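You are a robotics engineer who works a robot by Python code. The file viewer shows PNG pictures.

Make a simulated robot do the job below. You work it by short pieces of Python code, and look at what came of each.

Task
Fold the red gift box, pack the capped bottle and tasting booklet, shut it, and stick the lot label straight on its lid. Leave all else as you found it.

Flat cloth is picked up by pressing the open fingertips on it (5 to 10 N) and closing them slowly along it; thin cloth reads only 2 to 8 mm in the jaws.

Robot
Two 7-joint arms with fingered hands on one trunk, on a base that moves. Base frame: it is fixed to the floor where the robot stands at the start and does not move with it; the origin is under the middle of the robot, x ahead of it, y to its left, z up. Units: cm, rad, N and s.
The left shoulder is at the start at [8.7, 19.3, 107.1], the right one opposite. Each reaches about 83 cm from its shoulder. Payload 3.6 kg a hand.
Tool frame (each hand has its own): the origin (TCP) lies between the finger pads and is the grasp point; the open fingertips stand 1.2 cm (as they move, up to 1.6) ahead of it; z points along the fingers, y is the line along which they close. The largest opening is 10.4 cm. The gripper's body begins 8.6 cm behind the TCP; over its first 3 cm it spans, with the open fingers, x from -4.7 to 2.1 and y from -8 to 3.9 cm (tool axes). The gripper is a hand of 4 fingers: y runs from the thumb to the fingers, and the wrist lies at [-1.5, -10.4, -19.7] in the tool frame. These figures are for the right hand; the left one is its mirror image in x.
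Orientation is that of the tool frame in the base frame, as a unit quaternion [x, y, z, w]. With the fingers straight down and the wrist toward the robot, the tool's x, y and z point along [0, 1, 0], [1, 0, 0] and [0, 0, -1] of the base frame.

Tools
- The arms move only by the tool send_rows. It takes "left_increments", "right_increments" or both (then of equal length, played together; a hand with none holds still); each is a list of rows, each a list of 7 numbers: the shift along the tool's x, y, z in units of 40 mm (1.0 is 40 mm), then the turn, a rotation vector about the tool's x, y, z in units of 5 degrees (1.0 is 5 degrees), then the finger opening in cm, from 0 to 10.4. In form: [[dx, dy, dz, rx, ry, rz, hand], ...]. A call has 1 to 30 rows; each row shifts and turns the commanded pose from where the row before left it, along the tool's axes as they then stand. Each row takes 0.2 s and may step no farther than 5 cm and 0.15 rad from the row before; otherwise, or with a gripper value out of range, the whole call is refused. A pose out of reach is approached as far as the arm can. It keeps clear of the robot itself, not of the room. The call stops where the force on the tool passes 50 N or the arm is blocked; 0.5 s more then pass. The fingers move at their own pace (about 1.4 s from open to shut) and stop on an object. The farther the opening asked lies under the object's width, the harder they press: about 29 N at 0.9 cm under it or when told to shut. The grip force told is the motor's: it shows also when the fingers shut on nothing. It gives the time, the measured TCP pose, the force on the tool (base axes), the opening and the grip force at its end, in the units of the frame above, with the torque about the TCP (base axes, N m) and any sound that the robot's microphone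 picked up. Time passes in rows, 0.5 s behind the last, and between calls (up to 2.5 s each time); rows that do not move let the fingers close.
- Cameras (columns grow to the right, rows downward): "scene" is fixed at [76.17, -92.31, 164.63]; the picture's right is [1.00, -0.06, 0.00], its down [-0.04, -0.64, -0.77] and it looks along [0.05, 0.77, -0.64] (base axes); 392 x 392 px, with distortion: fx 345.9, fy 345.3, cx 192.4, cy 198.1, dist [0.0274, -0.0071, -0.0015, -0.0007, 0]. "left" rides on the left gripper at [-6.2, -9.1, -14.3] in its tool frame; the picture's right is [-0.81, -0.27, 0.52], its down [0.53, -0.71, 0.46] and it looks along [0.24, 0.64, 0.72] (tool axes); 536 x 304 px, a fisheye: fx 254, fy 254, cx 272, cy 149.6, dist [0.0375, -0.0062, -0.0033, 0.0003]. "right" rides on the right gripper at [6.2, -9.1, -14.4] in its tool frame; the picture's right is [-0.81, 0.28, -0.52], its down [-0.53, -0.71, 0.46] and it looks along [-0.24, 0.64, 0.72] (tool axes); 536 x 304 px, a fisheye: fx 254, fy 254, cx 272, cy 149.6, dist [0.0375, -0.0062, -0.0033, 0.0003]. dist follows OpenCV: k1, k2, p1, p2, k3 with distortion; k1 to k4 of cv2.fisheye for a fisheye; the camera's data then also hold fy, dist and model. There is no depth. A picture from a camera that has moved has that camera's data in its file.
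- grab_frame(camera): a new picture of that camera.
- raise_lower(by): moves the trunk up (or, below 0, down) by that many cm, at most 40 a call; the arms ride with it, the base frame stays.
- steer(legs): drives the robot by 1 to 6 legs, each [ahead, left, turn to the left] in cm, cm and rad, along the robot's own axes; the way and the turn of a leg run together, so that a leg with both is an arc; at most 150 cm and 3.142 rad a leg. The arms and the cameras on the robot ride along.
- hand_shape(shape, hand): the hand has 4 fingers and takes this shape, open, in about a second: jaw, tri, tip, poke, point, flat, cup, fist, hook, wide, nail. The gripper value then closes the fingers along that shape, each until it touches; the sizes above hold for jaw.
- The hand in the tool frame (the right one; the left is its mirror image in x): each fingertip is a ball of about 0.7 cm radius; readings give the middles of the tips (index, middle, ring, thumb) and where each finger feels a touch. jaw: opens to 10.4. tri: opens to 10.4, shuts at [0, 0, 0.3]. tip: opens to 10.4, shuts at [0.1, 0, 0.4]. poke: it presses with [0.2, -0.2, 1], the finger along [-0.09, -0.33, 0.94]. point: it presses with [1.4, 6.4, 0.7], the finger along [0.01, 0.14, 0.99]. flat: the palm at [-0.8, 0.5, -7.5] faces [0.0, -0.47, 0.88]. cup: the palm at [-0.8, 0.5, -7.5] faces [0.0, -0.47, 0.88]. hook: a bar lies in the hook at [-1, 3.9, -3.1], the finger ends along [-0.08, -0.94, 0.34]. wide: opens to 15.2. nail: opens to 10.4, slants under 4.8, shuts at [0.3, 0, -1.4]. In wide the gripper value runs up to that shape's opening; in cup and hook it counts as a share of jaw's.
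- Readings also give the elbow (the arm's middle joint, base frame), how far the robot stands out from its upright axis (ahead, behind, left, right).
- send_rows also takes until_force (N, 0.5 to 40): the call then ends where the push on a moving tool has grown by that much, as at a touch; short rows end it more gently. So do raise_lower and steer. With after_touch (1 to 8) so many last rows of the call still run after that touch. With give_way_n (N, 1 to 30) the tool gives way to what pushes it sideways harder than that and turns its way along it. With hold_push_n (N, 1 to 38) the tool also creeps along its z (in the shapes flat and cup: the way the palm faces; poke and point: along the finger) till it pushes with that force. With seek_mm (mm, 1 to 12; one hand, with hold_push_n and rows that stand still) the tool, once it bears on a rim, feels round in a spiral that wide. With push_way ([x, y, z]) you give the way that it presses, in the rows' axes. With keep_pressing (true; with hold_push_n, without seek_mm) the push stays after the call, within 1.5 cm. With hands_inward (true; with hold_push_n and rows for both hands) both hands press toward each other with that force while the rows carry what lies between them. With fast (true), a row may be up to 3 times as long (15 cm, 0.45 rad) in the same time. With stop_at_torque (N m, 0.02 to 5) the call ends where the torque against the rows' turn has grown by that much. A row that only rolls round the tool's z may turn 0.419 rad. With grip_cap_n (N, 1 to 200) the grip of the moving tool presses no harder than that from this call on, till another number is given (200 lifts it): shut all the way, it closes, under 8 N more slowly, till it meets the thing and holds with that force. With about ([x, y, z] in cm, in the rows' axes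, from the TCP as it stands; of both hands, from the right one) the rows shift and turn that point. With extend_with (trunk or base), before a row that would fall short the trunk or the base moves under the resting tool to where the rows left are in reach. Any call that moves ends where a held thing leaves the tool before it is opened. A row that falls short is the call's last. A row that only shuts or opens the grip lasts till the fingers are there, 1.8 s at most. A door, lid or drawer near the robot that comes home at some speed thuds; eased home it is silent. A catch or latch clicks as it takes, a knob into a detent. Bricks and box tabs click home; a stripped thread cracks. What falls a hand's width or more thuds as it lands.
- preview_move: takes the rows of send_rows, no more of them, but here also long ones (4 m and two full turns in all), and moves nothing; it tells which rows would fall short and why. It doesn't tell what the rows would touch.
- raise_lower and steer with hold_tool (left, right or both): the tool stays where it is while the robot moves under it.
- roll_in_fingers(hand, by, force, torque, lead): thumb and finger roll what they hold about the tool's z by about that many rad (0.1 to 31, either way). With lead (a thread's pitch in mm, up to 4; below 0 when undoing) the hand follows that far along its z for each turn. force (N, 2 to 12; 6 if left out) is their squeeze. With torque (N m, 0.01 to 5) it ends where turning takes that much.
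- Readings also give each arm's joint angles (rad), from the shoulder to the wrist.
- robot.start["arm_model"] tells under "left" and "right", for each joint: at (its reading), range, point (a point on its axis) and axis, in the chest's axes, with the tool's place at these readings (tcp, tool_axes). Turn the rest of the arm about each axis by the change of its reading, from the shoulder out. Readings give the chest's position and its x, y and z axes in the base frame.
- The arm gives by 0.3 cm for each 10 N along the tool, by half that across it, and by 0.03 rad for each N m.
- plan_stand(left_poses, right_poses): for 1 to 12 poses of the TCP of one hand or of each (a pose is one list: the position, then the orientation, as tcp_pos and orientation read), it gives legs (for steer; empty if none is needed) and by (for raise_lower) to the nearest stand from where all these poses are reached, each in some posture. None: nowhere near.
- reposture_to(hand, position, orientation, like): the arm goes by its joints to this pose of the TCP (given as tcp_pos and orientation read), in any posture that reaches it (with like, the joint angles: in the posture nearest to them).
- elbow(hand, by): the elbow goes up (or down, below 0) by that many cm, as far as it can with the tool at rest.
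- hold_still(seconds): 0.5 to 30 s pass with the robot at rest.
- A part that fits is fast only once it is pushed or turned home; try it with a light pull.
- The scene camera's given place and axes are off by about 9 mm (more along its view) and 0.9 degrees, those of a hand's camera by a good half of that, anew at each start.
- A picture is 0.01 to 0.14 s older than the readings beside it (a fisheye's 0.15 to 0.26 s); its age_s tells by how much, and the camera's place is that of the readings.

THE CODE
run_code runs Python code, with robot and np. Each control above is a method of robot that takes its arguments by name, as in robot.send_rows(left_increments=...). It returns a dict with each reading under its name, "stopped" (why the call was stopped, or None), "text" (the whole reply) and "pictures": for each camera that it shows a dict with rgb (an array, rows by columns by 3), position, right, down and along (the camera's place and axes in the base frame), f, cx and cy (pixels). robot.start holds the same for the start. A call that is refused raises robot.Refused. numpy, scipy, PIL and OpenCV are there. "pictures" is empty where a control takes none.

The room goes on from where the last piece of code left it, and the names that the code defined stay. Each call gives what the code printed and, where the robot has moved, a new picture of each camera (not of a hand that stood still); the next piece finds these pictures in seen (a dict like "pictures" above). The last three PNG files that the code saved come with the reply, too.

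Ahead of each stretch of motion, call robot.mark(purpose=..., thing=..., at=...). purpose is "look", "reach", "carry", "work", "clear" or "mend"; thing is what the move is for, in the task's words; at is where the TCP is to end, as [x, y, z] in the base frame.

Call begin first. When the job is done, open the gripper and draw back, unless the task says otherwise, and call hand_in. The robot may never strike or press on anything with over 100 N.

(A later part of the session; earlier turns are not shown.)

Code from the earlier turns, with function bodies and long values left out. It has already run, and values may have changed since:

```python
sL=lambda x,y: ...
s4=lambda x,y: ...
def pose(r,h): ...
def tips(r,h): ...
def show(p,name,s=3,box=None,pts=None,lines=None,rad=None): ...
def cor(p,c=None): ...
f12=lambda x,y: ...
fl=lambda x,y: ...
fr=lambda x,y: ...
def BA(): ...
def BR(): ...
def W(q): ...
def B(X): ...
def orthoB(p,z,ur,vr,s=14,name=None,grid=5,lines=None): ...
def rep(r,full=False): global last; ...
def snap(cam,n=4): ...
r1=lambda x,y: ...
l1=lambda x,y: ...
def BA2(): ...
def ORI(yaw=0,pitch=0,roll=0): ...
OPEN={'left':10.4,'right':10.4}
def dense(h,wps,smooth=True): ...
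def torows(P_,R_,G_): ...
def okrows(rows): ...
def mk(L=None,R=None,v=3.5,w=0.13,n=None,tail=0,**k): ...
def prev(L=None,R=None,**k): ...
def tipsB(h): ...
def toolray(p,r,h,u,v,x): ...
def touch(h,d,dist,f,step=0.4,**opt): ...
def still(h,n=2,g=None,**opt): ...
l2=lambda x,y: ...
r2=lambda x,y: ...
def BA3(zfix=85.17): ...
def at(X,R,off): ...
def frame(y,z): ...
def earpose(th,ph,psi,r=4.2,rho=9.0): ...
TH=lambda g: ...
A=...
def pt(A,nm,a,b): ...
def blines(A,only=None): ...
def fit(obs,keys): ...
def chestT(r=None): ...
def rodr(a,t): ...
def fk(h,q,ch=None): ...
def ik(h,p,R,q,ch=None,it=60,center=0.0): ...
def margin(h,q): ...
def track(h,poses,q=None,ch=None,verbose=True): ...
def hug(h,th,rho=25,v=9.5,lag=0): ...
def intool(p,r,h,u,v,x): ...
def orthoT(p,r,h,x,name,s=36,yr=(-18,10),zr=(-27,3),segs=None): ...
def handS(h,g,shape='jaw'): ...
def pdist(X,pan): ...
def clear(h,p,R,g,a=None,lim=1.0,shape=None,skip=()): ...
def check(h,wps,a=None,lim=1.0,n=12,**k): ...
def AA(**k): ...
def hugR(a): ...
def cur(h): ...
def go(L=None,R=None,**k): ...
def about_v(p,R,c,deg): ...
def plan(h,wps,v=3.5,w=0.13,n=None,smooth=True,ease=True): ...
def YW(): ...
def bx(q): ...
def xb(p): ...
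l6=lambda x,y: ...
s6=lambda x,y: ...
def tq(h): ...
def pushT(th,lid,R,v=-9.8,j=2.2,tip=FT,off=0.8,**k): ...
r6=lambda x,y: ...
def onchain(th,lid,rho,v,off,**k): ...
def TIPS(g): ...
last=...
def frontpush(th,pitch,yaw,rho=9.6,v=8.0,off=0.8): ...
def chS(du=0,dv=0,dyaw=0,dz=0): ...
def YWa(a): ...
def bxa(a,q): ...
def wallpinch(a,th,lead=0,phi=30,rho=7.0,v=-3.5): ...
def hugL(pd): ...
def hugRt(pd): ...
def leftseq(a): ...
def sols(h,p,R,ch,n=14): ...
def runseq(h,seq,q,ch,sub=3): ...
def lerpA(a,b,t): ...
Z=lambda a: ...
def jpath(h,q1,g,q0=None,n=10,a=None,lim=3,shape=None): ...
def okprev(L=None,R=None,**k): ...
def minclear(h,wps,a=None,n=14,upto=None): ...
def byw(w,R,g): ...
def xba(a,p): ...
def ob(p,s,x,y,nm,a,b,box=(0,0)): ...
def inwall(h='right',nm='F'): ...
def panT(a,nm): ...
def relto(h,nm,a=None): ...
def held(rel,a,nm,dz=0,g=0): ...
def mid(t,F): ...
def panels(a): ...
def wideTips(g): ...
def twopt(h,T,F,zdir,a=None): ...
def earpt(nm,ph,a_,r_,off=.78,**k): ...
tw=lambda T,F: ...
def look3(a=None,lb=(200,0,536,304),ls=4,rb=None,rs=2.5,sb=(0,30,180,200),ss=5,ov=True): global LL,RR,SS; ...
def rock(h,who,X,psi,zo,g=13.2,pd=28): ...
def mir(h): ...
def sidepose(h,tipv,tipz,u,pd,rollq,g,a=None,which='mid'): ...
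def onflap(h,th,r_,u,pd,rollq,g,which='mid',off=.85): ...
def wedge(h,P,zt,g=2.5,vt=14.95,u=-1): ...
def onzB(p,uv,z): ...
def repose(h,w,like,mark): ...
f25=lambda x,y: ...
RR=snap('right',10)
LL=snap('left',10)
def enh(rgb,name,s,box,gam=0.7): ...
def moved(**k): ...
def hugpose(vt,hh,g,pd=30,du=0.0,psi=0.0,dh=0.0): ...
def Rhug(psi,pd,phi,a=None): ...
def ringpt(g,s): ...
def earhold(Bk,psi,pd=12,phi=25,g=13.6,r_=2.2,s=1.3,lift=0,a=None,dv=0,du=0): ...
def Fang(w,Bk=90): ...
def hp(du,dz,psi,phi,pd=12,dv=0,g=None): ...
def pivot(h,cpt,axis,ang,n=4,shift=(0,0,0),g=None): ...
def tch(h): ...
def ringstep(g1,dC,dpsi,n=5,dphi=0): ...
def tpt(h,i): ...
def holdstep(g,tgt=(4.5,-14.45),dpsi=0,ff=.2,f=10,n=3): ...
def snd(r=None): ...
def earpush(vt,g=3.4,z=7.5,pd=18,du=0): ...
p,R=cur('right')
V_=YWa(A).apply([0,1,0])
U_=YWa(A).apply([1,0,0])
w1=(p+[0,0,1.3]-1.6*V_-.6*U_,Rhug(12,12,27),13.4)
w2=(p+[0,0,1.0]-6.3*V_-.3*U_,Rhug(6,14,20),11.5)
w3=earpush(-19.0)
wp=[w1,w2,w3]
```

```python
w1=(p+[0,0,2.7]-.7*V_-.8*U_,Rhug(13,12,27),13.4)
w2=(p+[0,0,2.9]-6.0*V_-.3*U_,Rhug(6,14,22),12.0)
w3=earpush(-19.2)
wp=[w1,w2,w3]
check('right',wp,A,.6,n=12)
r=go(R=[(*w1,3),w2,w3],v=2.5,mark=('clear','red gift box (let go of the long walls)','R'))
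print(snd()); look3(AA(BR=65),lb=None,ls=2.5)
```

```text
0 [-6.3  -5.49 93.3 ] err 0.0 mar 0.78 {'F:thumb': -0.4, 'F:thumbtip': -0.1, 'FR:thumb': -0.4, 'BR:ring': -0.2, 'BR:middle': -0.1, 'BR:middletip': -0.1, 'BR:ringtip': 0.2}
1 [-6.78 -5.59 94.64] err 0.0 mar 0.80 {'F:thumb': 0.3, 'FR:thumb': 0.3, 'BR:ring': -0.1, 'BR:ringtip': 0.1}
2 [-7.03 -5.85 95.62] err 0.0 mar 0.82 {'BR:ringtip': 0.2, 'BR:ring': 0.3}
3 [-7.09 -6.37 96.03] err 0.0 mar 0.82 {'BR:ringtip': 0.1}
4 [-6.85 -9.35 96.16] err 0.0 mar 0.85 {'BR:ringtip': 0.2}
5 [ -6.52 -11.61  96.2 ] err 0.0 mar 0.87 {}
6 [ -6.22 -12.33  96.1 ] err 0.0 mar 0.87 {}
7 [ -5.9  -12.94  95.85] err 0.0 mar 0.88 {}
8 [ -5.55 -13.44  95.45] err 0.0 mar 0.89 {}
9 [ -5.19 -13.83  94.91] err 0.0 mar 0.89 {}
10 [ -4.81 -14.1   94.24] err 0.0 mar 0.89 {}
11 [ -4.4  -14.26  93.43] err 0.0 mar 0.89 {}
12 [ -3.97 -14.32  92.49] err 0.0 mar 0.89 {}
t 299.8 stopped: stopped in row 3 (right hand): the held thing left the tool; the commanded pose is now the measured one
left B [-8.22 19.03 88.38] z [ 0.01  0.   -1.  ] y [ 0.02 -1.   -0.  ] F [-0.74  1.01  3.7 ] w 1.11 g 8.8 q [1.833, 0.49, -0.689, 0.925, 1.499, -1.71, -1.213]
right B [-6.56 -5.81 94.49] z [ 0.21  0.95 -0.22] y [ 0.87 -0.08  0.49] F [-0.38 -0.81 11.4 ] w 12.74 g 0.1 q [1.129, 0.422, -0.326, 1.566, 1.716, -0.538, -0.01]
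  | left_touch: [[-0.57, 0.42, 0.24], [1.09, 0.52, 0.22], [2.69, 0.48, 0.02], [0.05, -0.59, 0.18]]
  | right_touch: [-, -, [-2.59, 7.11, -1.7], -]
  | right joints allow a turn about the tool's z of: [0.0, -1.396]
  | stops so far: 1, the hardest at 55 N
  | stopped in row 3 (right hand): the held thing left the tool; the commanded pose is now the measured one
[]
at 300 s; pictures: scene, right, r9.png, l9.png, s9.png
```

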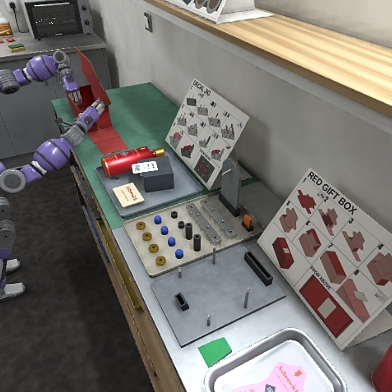

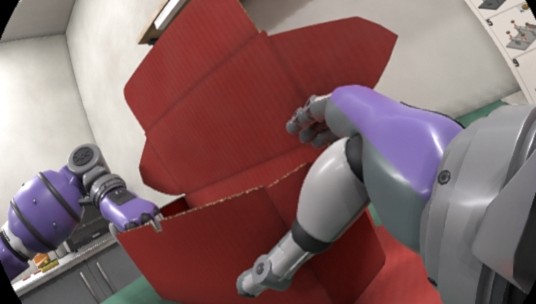

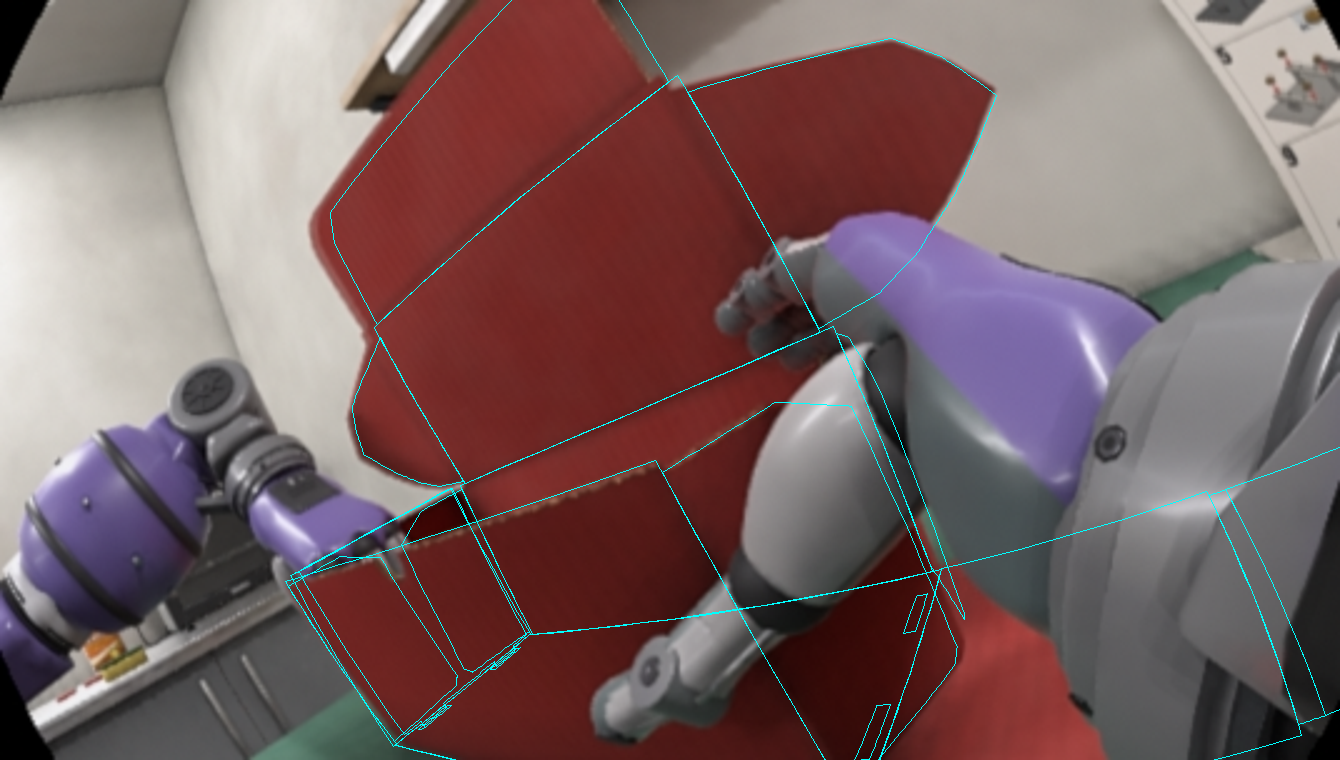

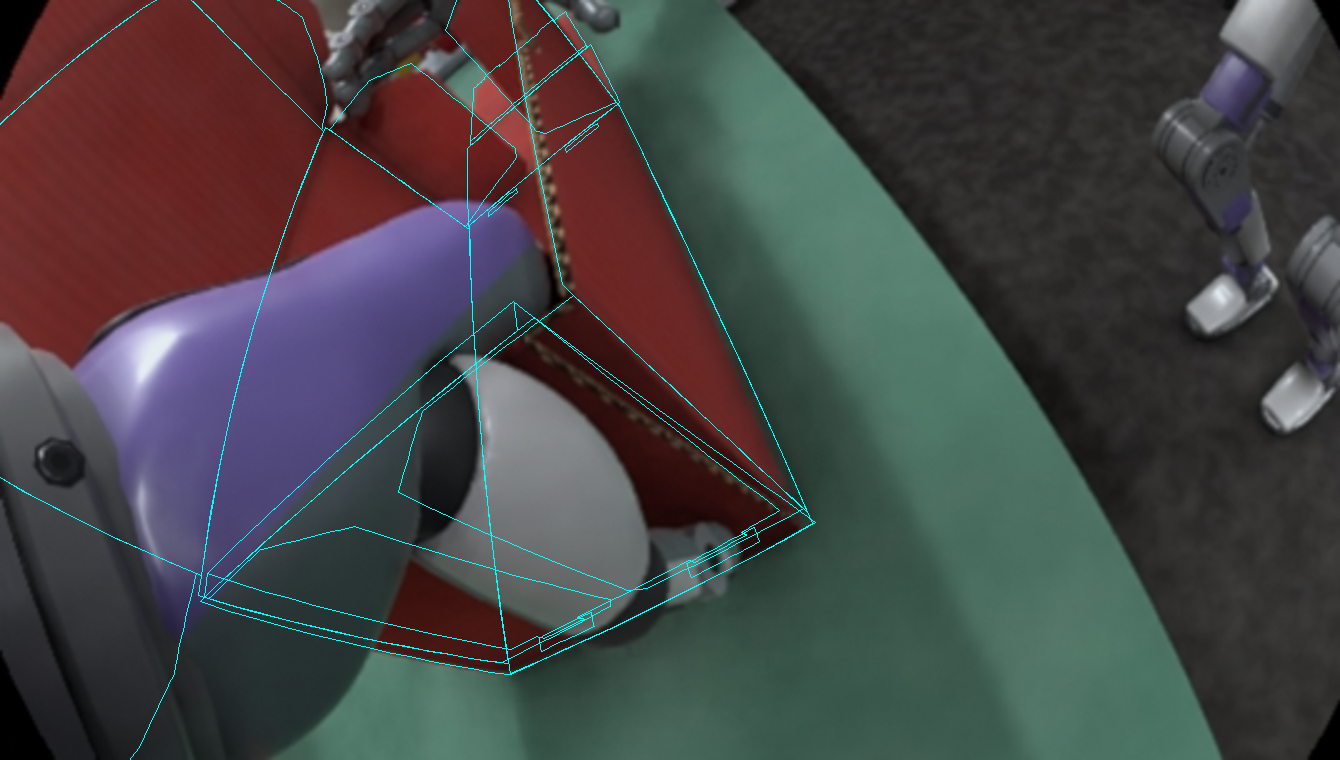

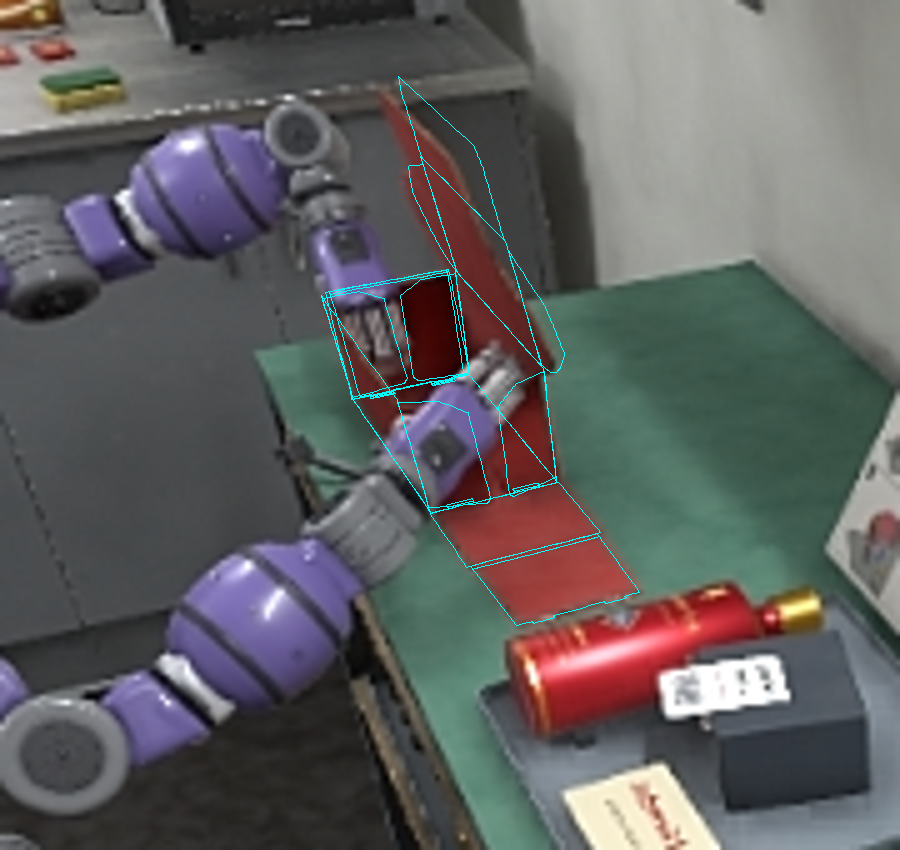

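```python
OPEN['right']=13.4
r=go(R=[(*w1,2),w2,w3],v=2.5)
if r['stopped']: print('again')
print(snd()); look3(AA(BR=65),lb=None,ls=2.5)
```

```text
t 302.9 stopped: None
left B [-8.   18.86 88.38] z [ 0.01  0.   -1.  ] y [ 0.02 -1.   -0.  ] F [-0.31  0.04  4.6 ] w 1.15 g 8.9 q [1.833, 0.489, -0.691, 0.923, 1.499, -1.71, -1.211]
right B [ -3.87 -14.07  91.72] z [ 0.04  0.95 -0.3 ] y [ 1.   -0.05 -0.02] F [-0.1   0.27 -0.1 ] w 4.08 g 2.9 q [1.349, 0.621, -0.442, 1.325, 1.698, -0.85, 0.496]
  | left_touch: [[-0.6, 0.49, 0.3], [1.02, 0.35, 0.29], [2.86, 0.39, -0.06], [0.05, -0.57, 0.19]]
  | right joints allow a turn about the tool's z of: [1.745, -1.047]
  | stops so far: 1, the hardest at 55 N
[]
at 303 s; pictures: scene, right, r9.png, l9.png, s9.png
```

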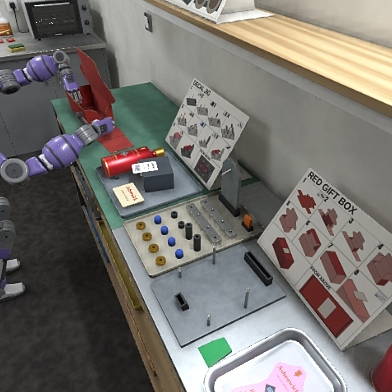

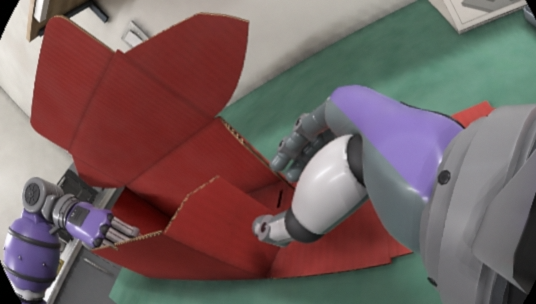

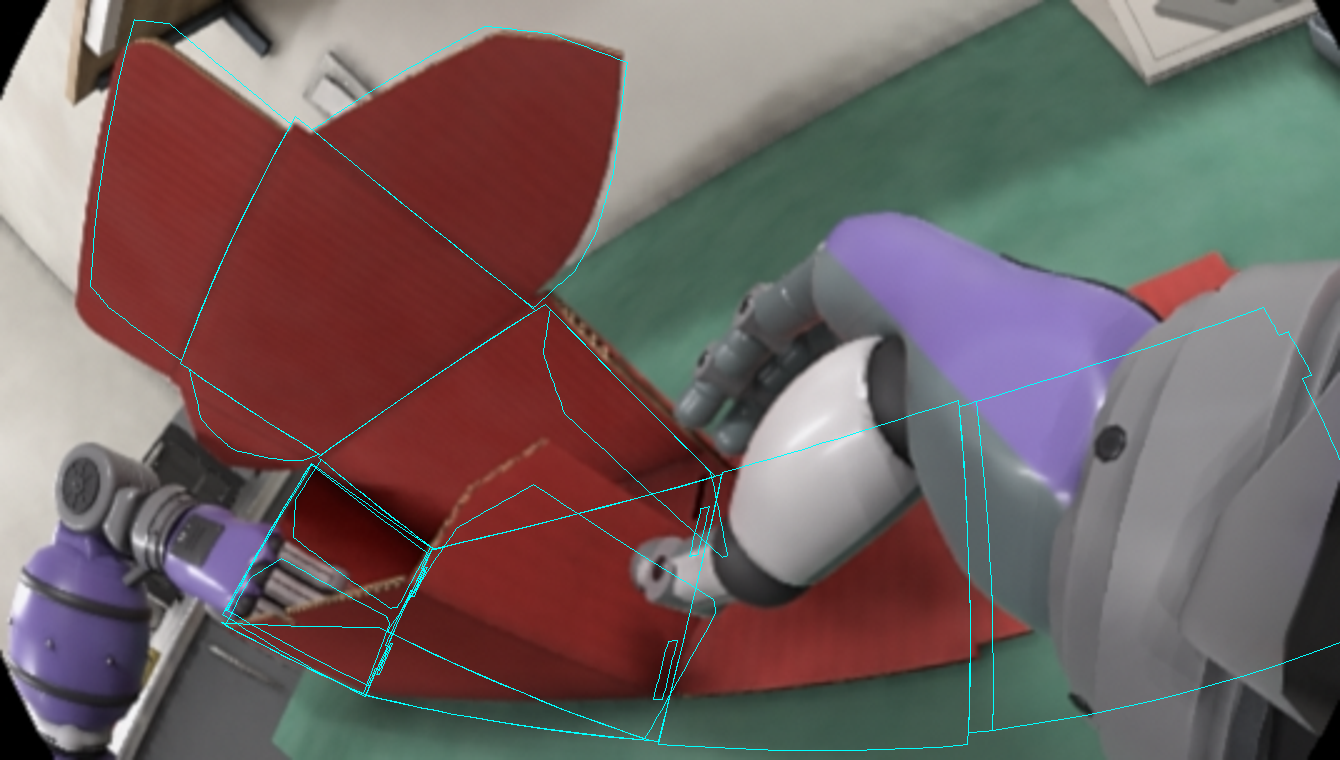

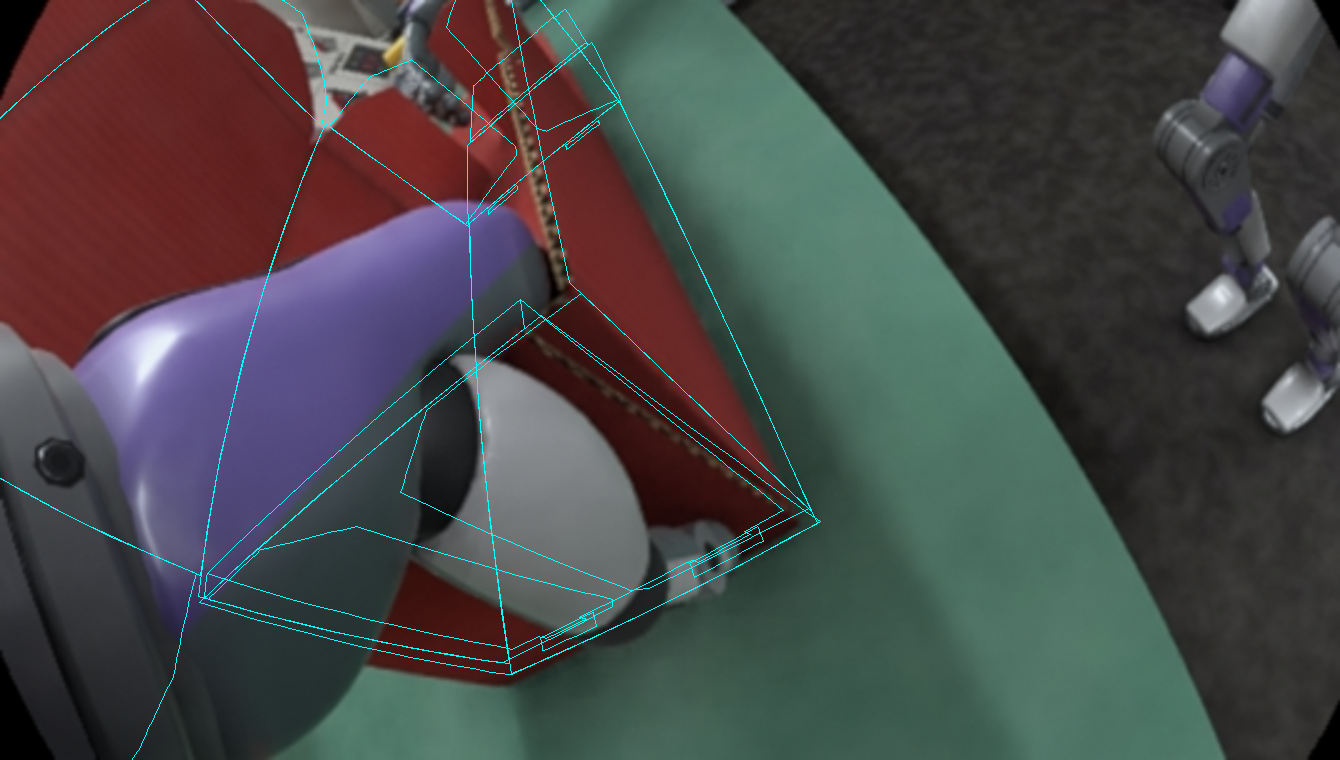

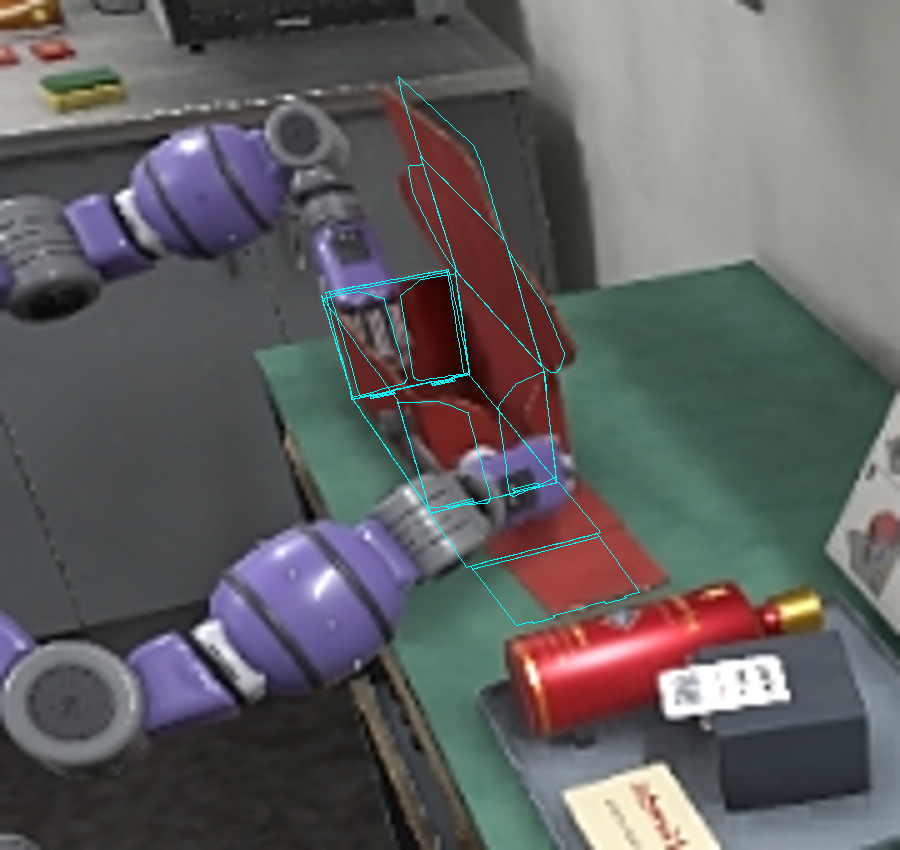

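```python
show(cor(RR),'a.png',s=4,box=(20,0,320,304)); show(cor(RR),'c.png',s=3,box=(240,60,536,304)); show(cor(SS),'b.png',s=8,box=(45,10,145,135))
```

```text
at 303 s; pictures: a.png, c.png, b.png
```

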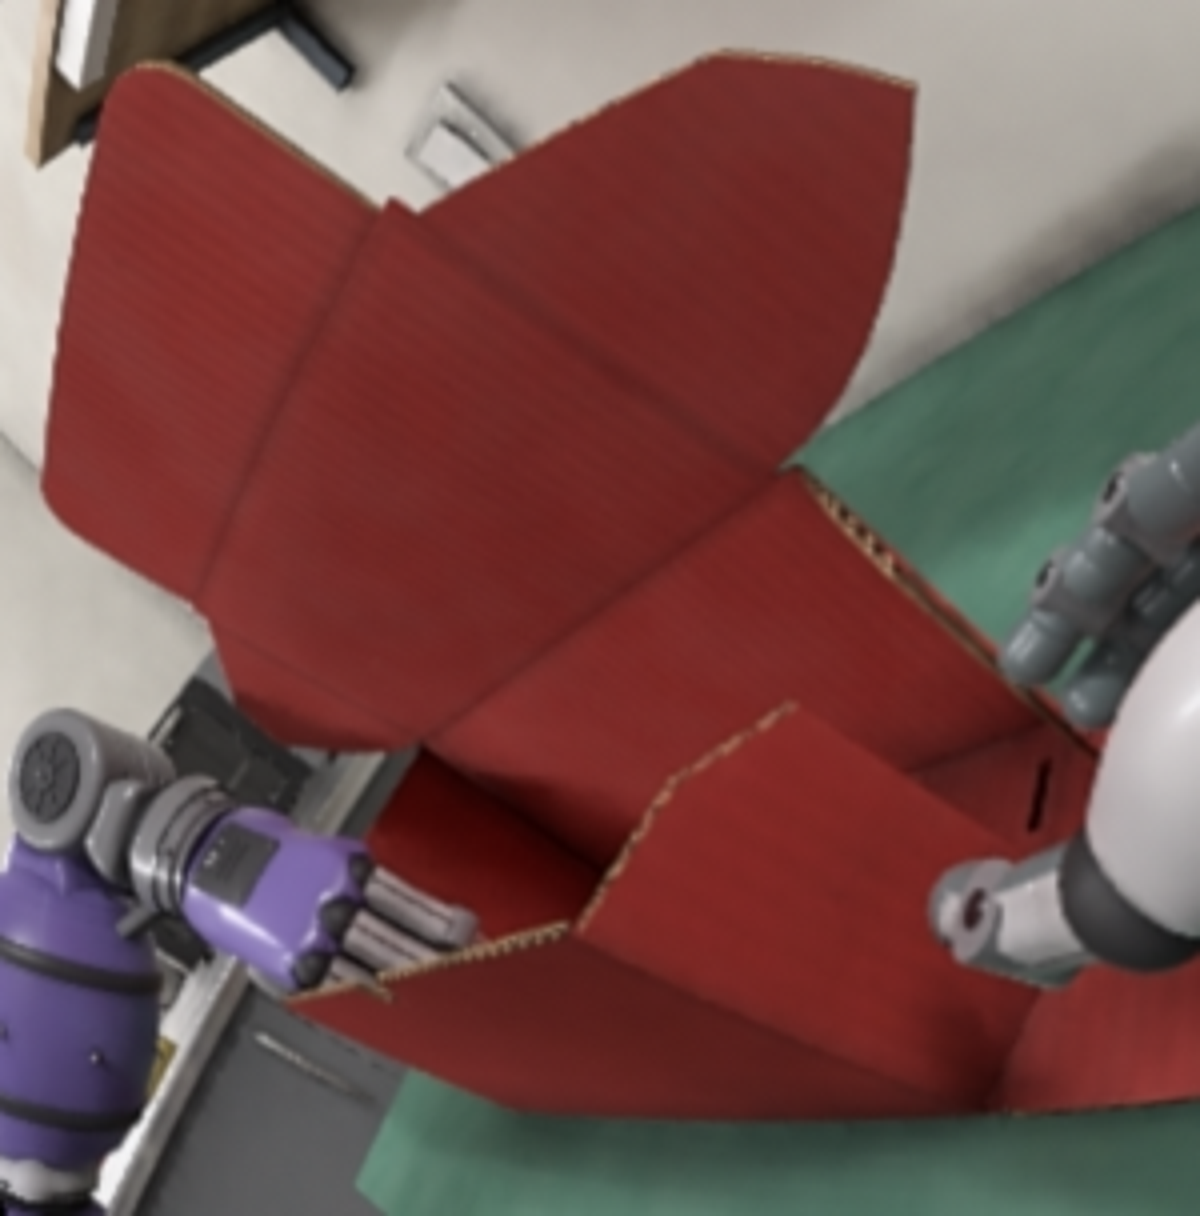

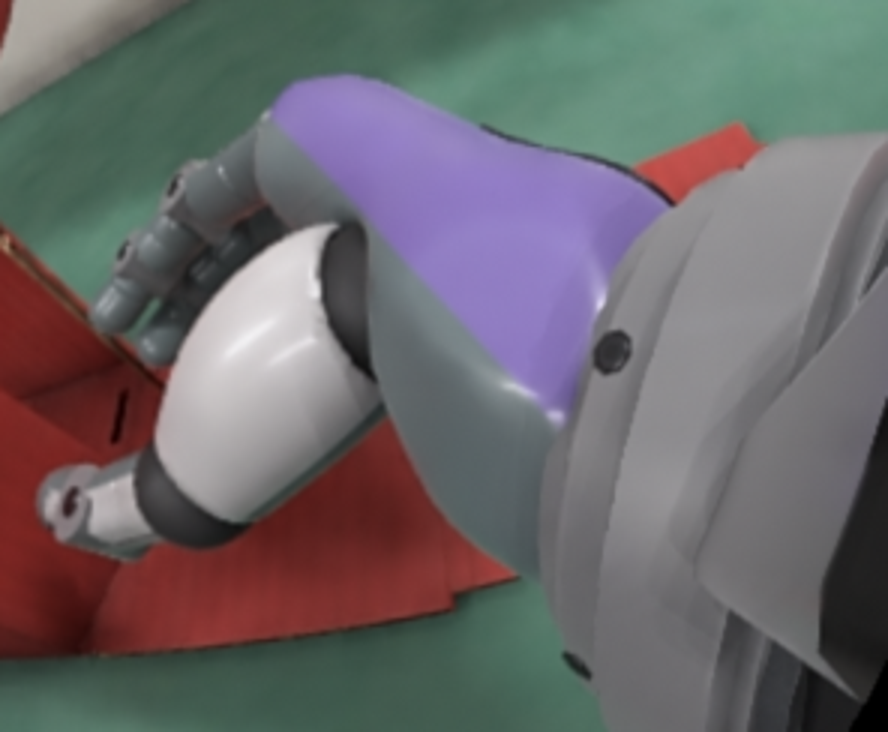

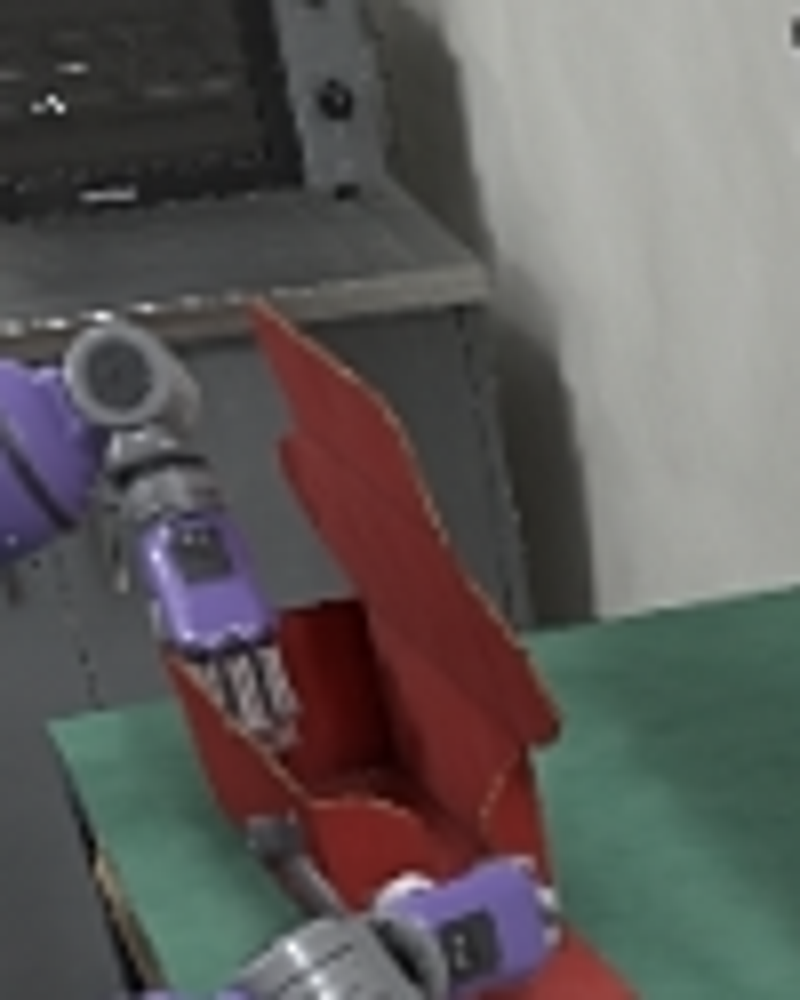

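```python
ba=(20,0);bc=(240,60);bb=(45,10)
obs=[ob(RR,4,568,928,'F',-13.8,11.35,ba),ob(RR,4,286,998,'F',13.8,11.35,ba),ob(RR,4,515,1112,'F',14.2,0,ba),ob(RR,4,1000,1112,'base',-14.2,-6.3,ba),
ob(RR,4,390,198,'lid',-13.18,11.9,ba),ob(RR,4,192,606,'lid',13.18,11.9,ba),ob(RR,4,915,86,'dR',5.15,10.25,ba),ob(RR,4,418,744,'B',13.18,11.35,ba),ob(RR,4,780,467,'B',-13.18,11.35,ba),
ob(RR,4,668,780,'FR',10.9,3.6,ba),ob(RR,4,792,703,'FR',9.55,5.9,ba),ob(RR,4,893,568,'BR',9.55,5.9,ba),ob(RR,4,1032,830,'base',-13.62,2.0,ba),ob(RR,4,1047,760,'base',-13.62,4.5,ba),
ob(RR,3,453,610,'oR',-6.3,11.45,bc),ob(RR,3,742,122,'iR',5.55,11.05,bc),ob(RR,4,125,65,'tuck',-11.6,8,ba),ob(RR,4,42,495,'tuck',11.6,8,ba),
ob(SS,8,480,820,'BR',9.55,5.9,bb),ob(SS,8,410,812,'FR',9.55,5.9,bb),ob(SS,8,305,803,'F',-13.8,11.35,bb),ob(SS,8,250,298,'tuck',11.6,8,bb),ob(LL,2.5,507,686,'oL',6.3,0),ob(LL,2.5,805,527,'oL',-6.3,0),ob(LL,2.5,560,293,'F',13.8,11.35)]
fit(obs,['du','dv','yaw','F','Bk','FR','BR','lid','tuck'])
tch('right'); tch('left')
show(cor(RR),'r9.png',s=2.5,lines=blines(A))
```

```text
{'du': -2.85, 'dv': 5.6, 'yaw': 3.25, 'F': 85.06, 'Bk': 89.52, 'FR': 66.8, 'BR': 50.83, 'lid': 12.33, 'tuck': -0.84} res [-0.4 -0.4 -2.  -1.1 -1.2 -2.2 -1.4  0.4  1.6  0.4  0.6  0.3  2.8  2.6  2.8 -3.1  0.7  1.2  3.  -3.2 -0.2 -0.8  0.8  1.   0.6  0.6  0.3  0.6 -2.2
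  0.4 -1.   2.3 -0.9 -1.5 -0.2 -0.1  0.5 -1.1  1.  -0.3 -0.1 -1.  -0.2 -1.  -1.4  2.6 -0.3 -0.1  0.5 -3.8]
[[0.63, -19.28, 6.94], [0.45, -19.71, 5.29], [0.55, -20.7, 3.93], [-4.68, -19.02, 6.49]]
left touch [-5.01 13.07  2.91]
left touch [-3.39 13.15  2.92]
left touch [-1.55 13.04  3.27]
left touch [-4.33 14.1   3.02]
[[-5.01, 12.57, 2.89], [-3.43, 12.36, 2.9], [-1.64, 12.4, 3.25], [-4.35, 14.53, 3.08]]
at 303 s; pictures: r9.png
```

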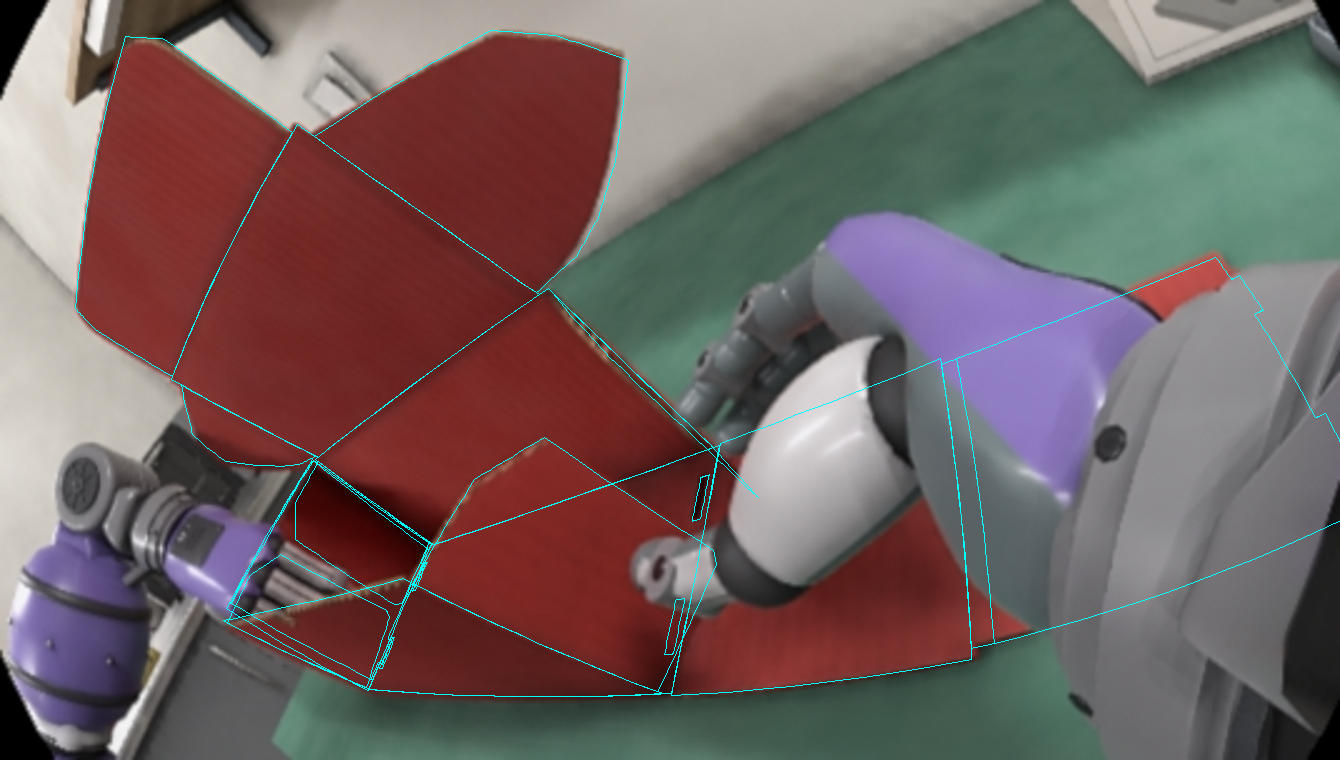

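```python
pl,Rl=cur('left')
e0=earpush(-17.6,z=7.2,du=0); e1=earpush(-14.6,z=7.2,du=-.05); e2=earpush(-12.0,z=7.2,du=-.05)
print(clear('right',*e2,AA(FR=118,BR=118),.5))
r=go(R=[(*e0,3),(*e1,4),(*e2,6)],ease=False,mark=('work','red gift box (fold the right ears in)','R'),until_force=4.5)
tch('right'); look3(AA(BR=105,FR=105),lb=None,ls=2.5)
```

```text
{'FR:thumbtip': -0.3, 'BR:indextip': -0.5, 'BR:middletip': -0.0}
t 307.0 stopped: None
left B [-8.08 19.05 88.33] z [ 0.01  0.   -1.  ] y [ 0.02 -1.   -0.  ] F [0.49 1.76 4.5 ] w 1.14 g 8.8 q [1.833, 0.49, -0.689, 0.922, 1.499, -1.712, -1.211]
right B [-2.28 -6.94 92.26] z [-0.01  0.95 -0.3 ] y [1.   0.01 0.01] F [ 0.61 -1.28  0.  ] w 3.28 g 0.0 q [1.44, 0.489, -0.538, 1.257, 1.648, -0.805, 0.492]
  | left_touch: [[-0.71, 0.45, 0.36], -, -, [0.07, -0.51, 0.2]]
  | right_touch: [[1.04, 2.48, 1.23], -, -, [0.39, -3.19, 0.86]]
  | right joints allow a turn about the tool's z of: [1.571, -0.873]
  | stops so far: 1, the hardest at 55 N
right touch [  2.39 -11.17   7.73]
right touch [ -3.29 -11.47   7.18]
[[2.28, -12.06, 7.57], [2.29, -12.58, 5.9], [2.33, -13.46, 4.53], [-2.58, -12.09, 7.05]]
at 307 s; pictures: scene, right, r9.png, l9.png, s9.png
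```

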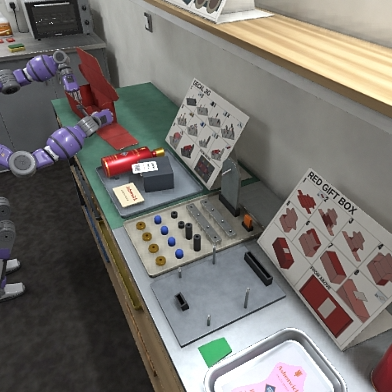

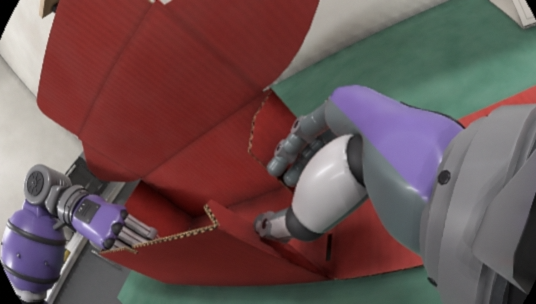

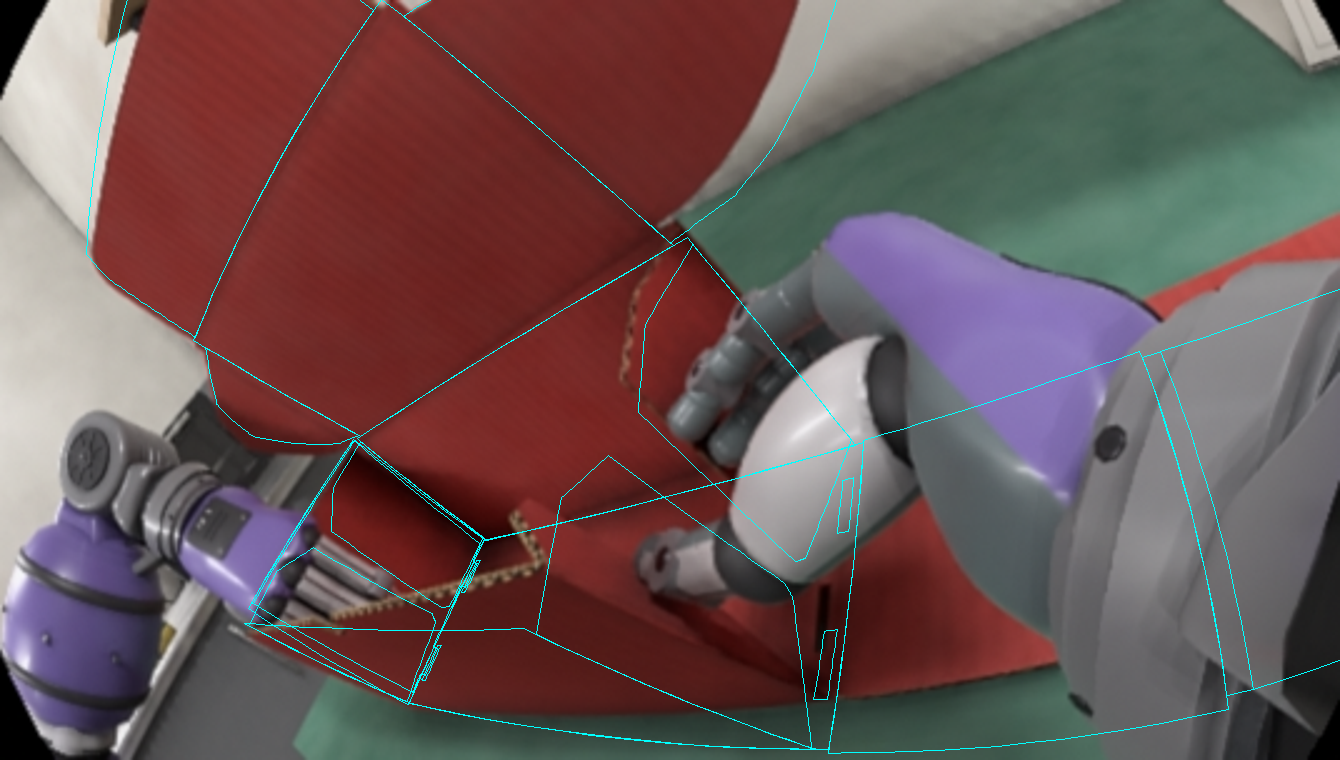

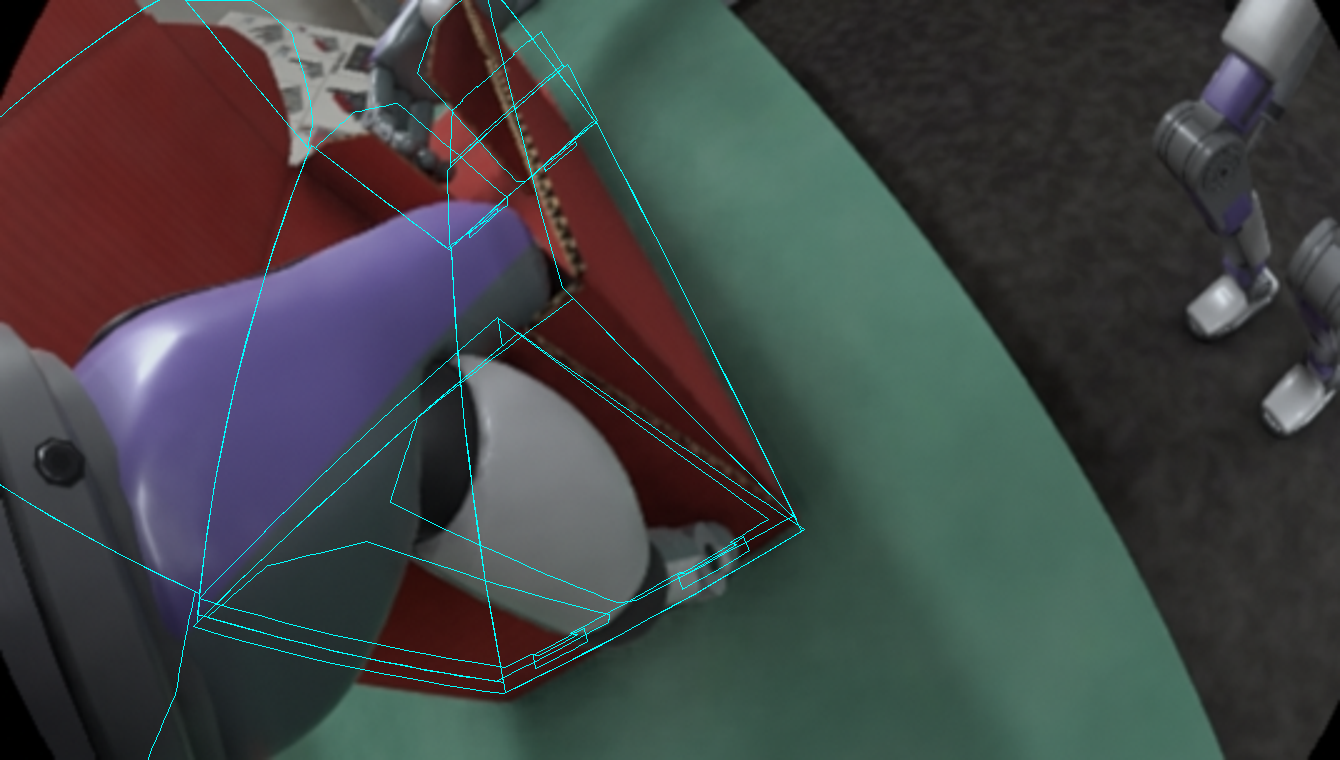

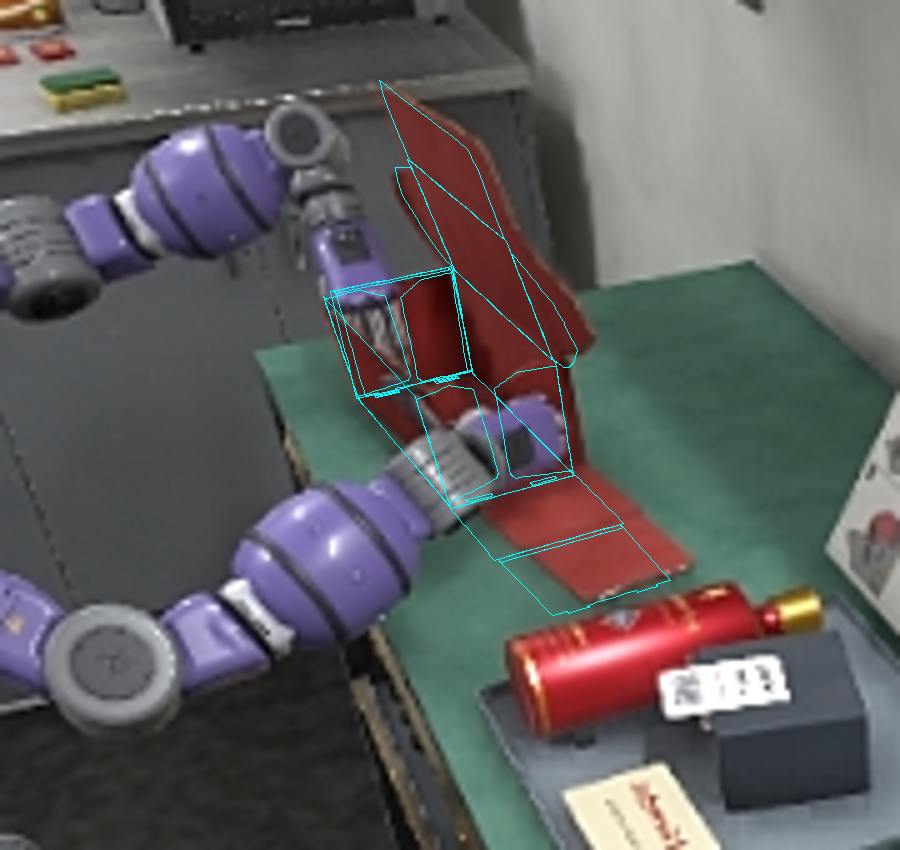

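```python
p,R=cur('right'); V_=YWa(A).apply([0,1,0])
r=go(R=[(p-7.5*V_+[0,0,1.0],R,3.4,5)],mark=('clear','red gift box (draw back from the right ears)','R'))
A.update(yaw=6.2,du=-2.1,dv=5.95)
look3(AA(BR=85,FR=100),lb=None,ls=2.5)
```

```text
t 309.0 stopped: None
left B [-8.11 18.97 88.41] z [ 0.01  0.   -1.  ] y [ 0.02 -1.   -0.  ] F [ 0.01 -0.45  3.8 ] w 1.14 g 9.1 q [1.834, 0.489, -0.691, 0.923, 1.499, -1.712, -1.211]
right B [ -1.95 -14.41  93.25] z [-0.01  0.95 -0.3 ] y [1.   0.01 0.01] F [ 0.1  -0.49 -0.6 ] w 3.4 g 0.1 q [1.464, 0.557, -0.435, 1.134, 1.763, -0.953, 0.346]
  | left_touch: [[-0.7, 0.53, 0.32], [1.05, 0.37, 0.28], -, [0.04, -0.45, 0.12]]
  | right joints allow a turn about the tool's z of: [1.396, -0.698]
  | stops so far: 1, the hardest at 55 N
at 309 s; pictures: scene, right, r9.png, l9.png, s9.png
```

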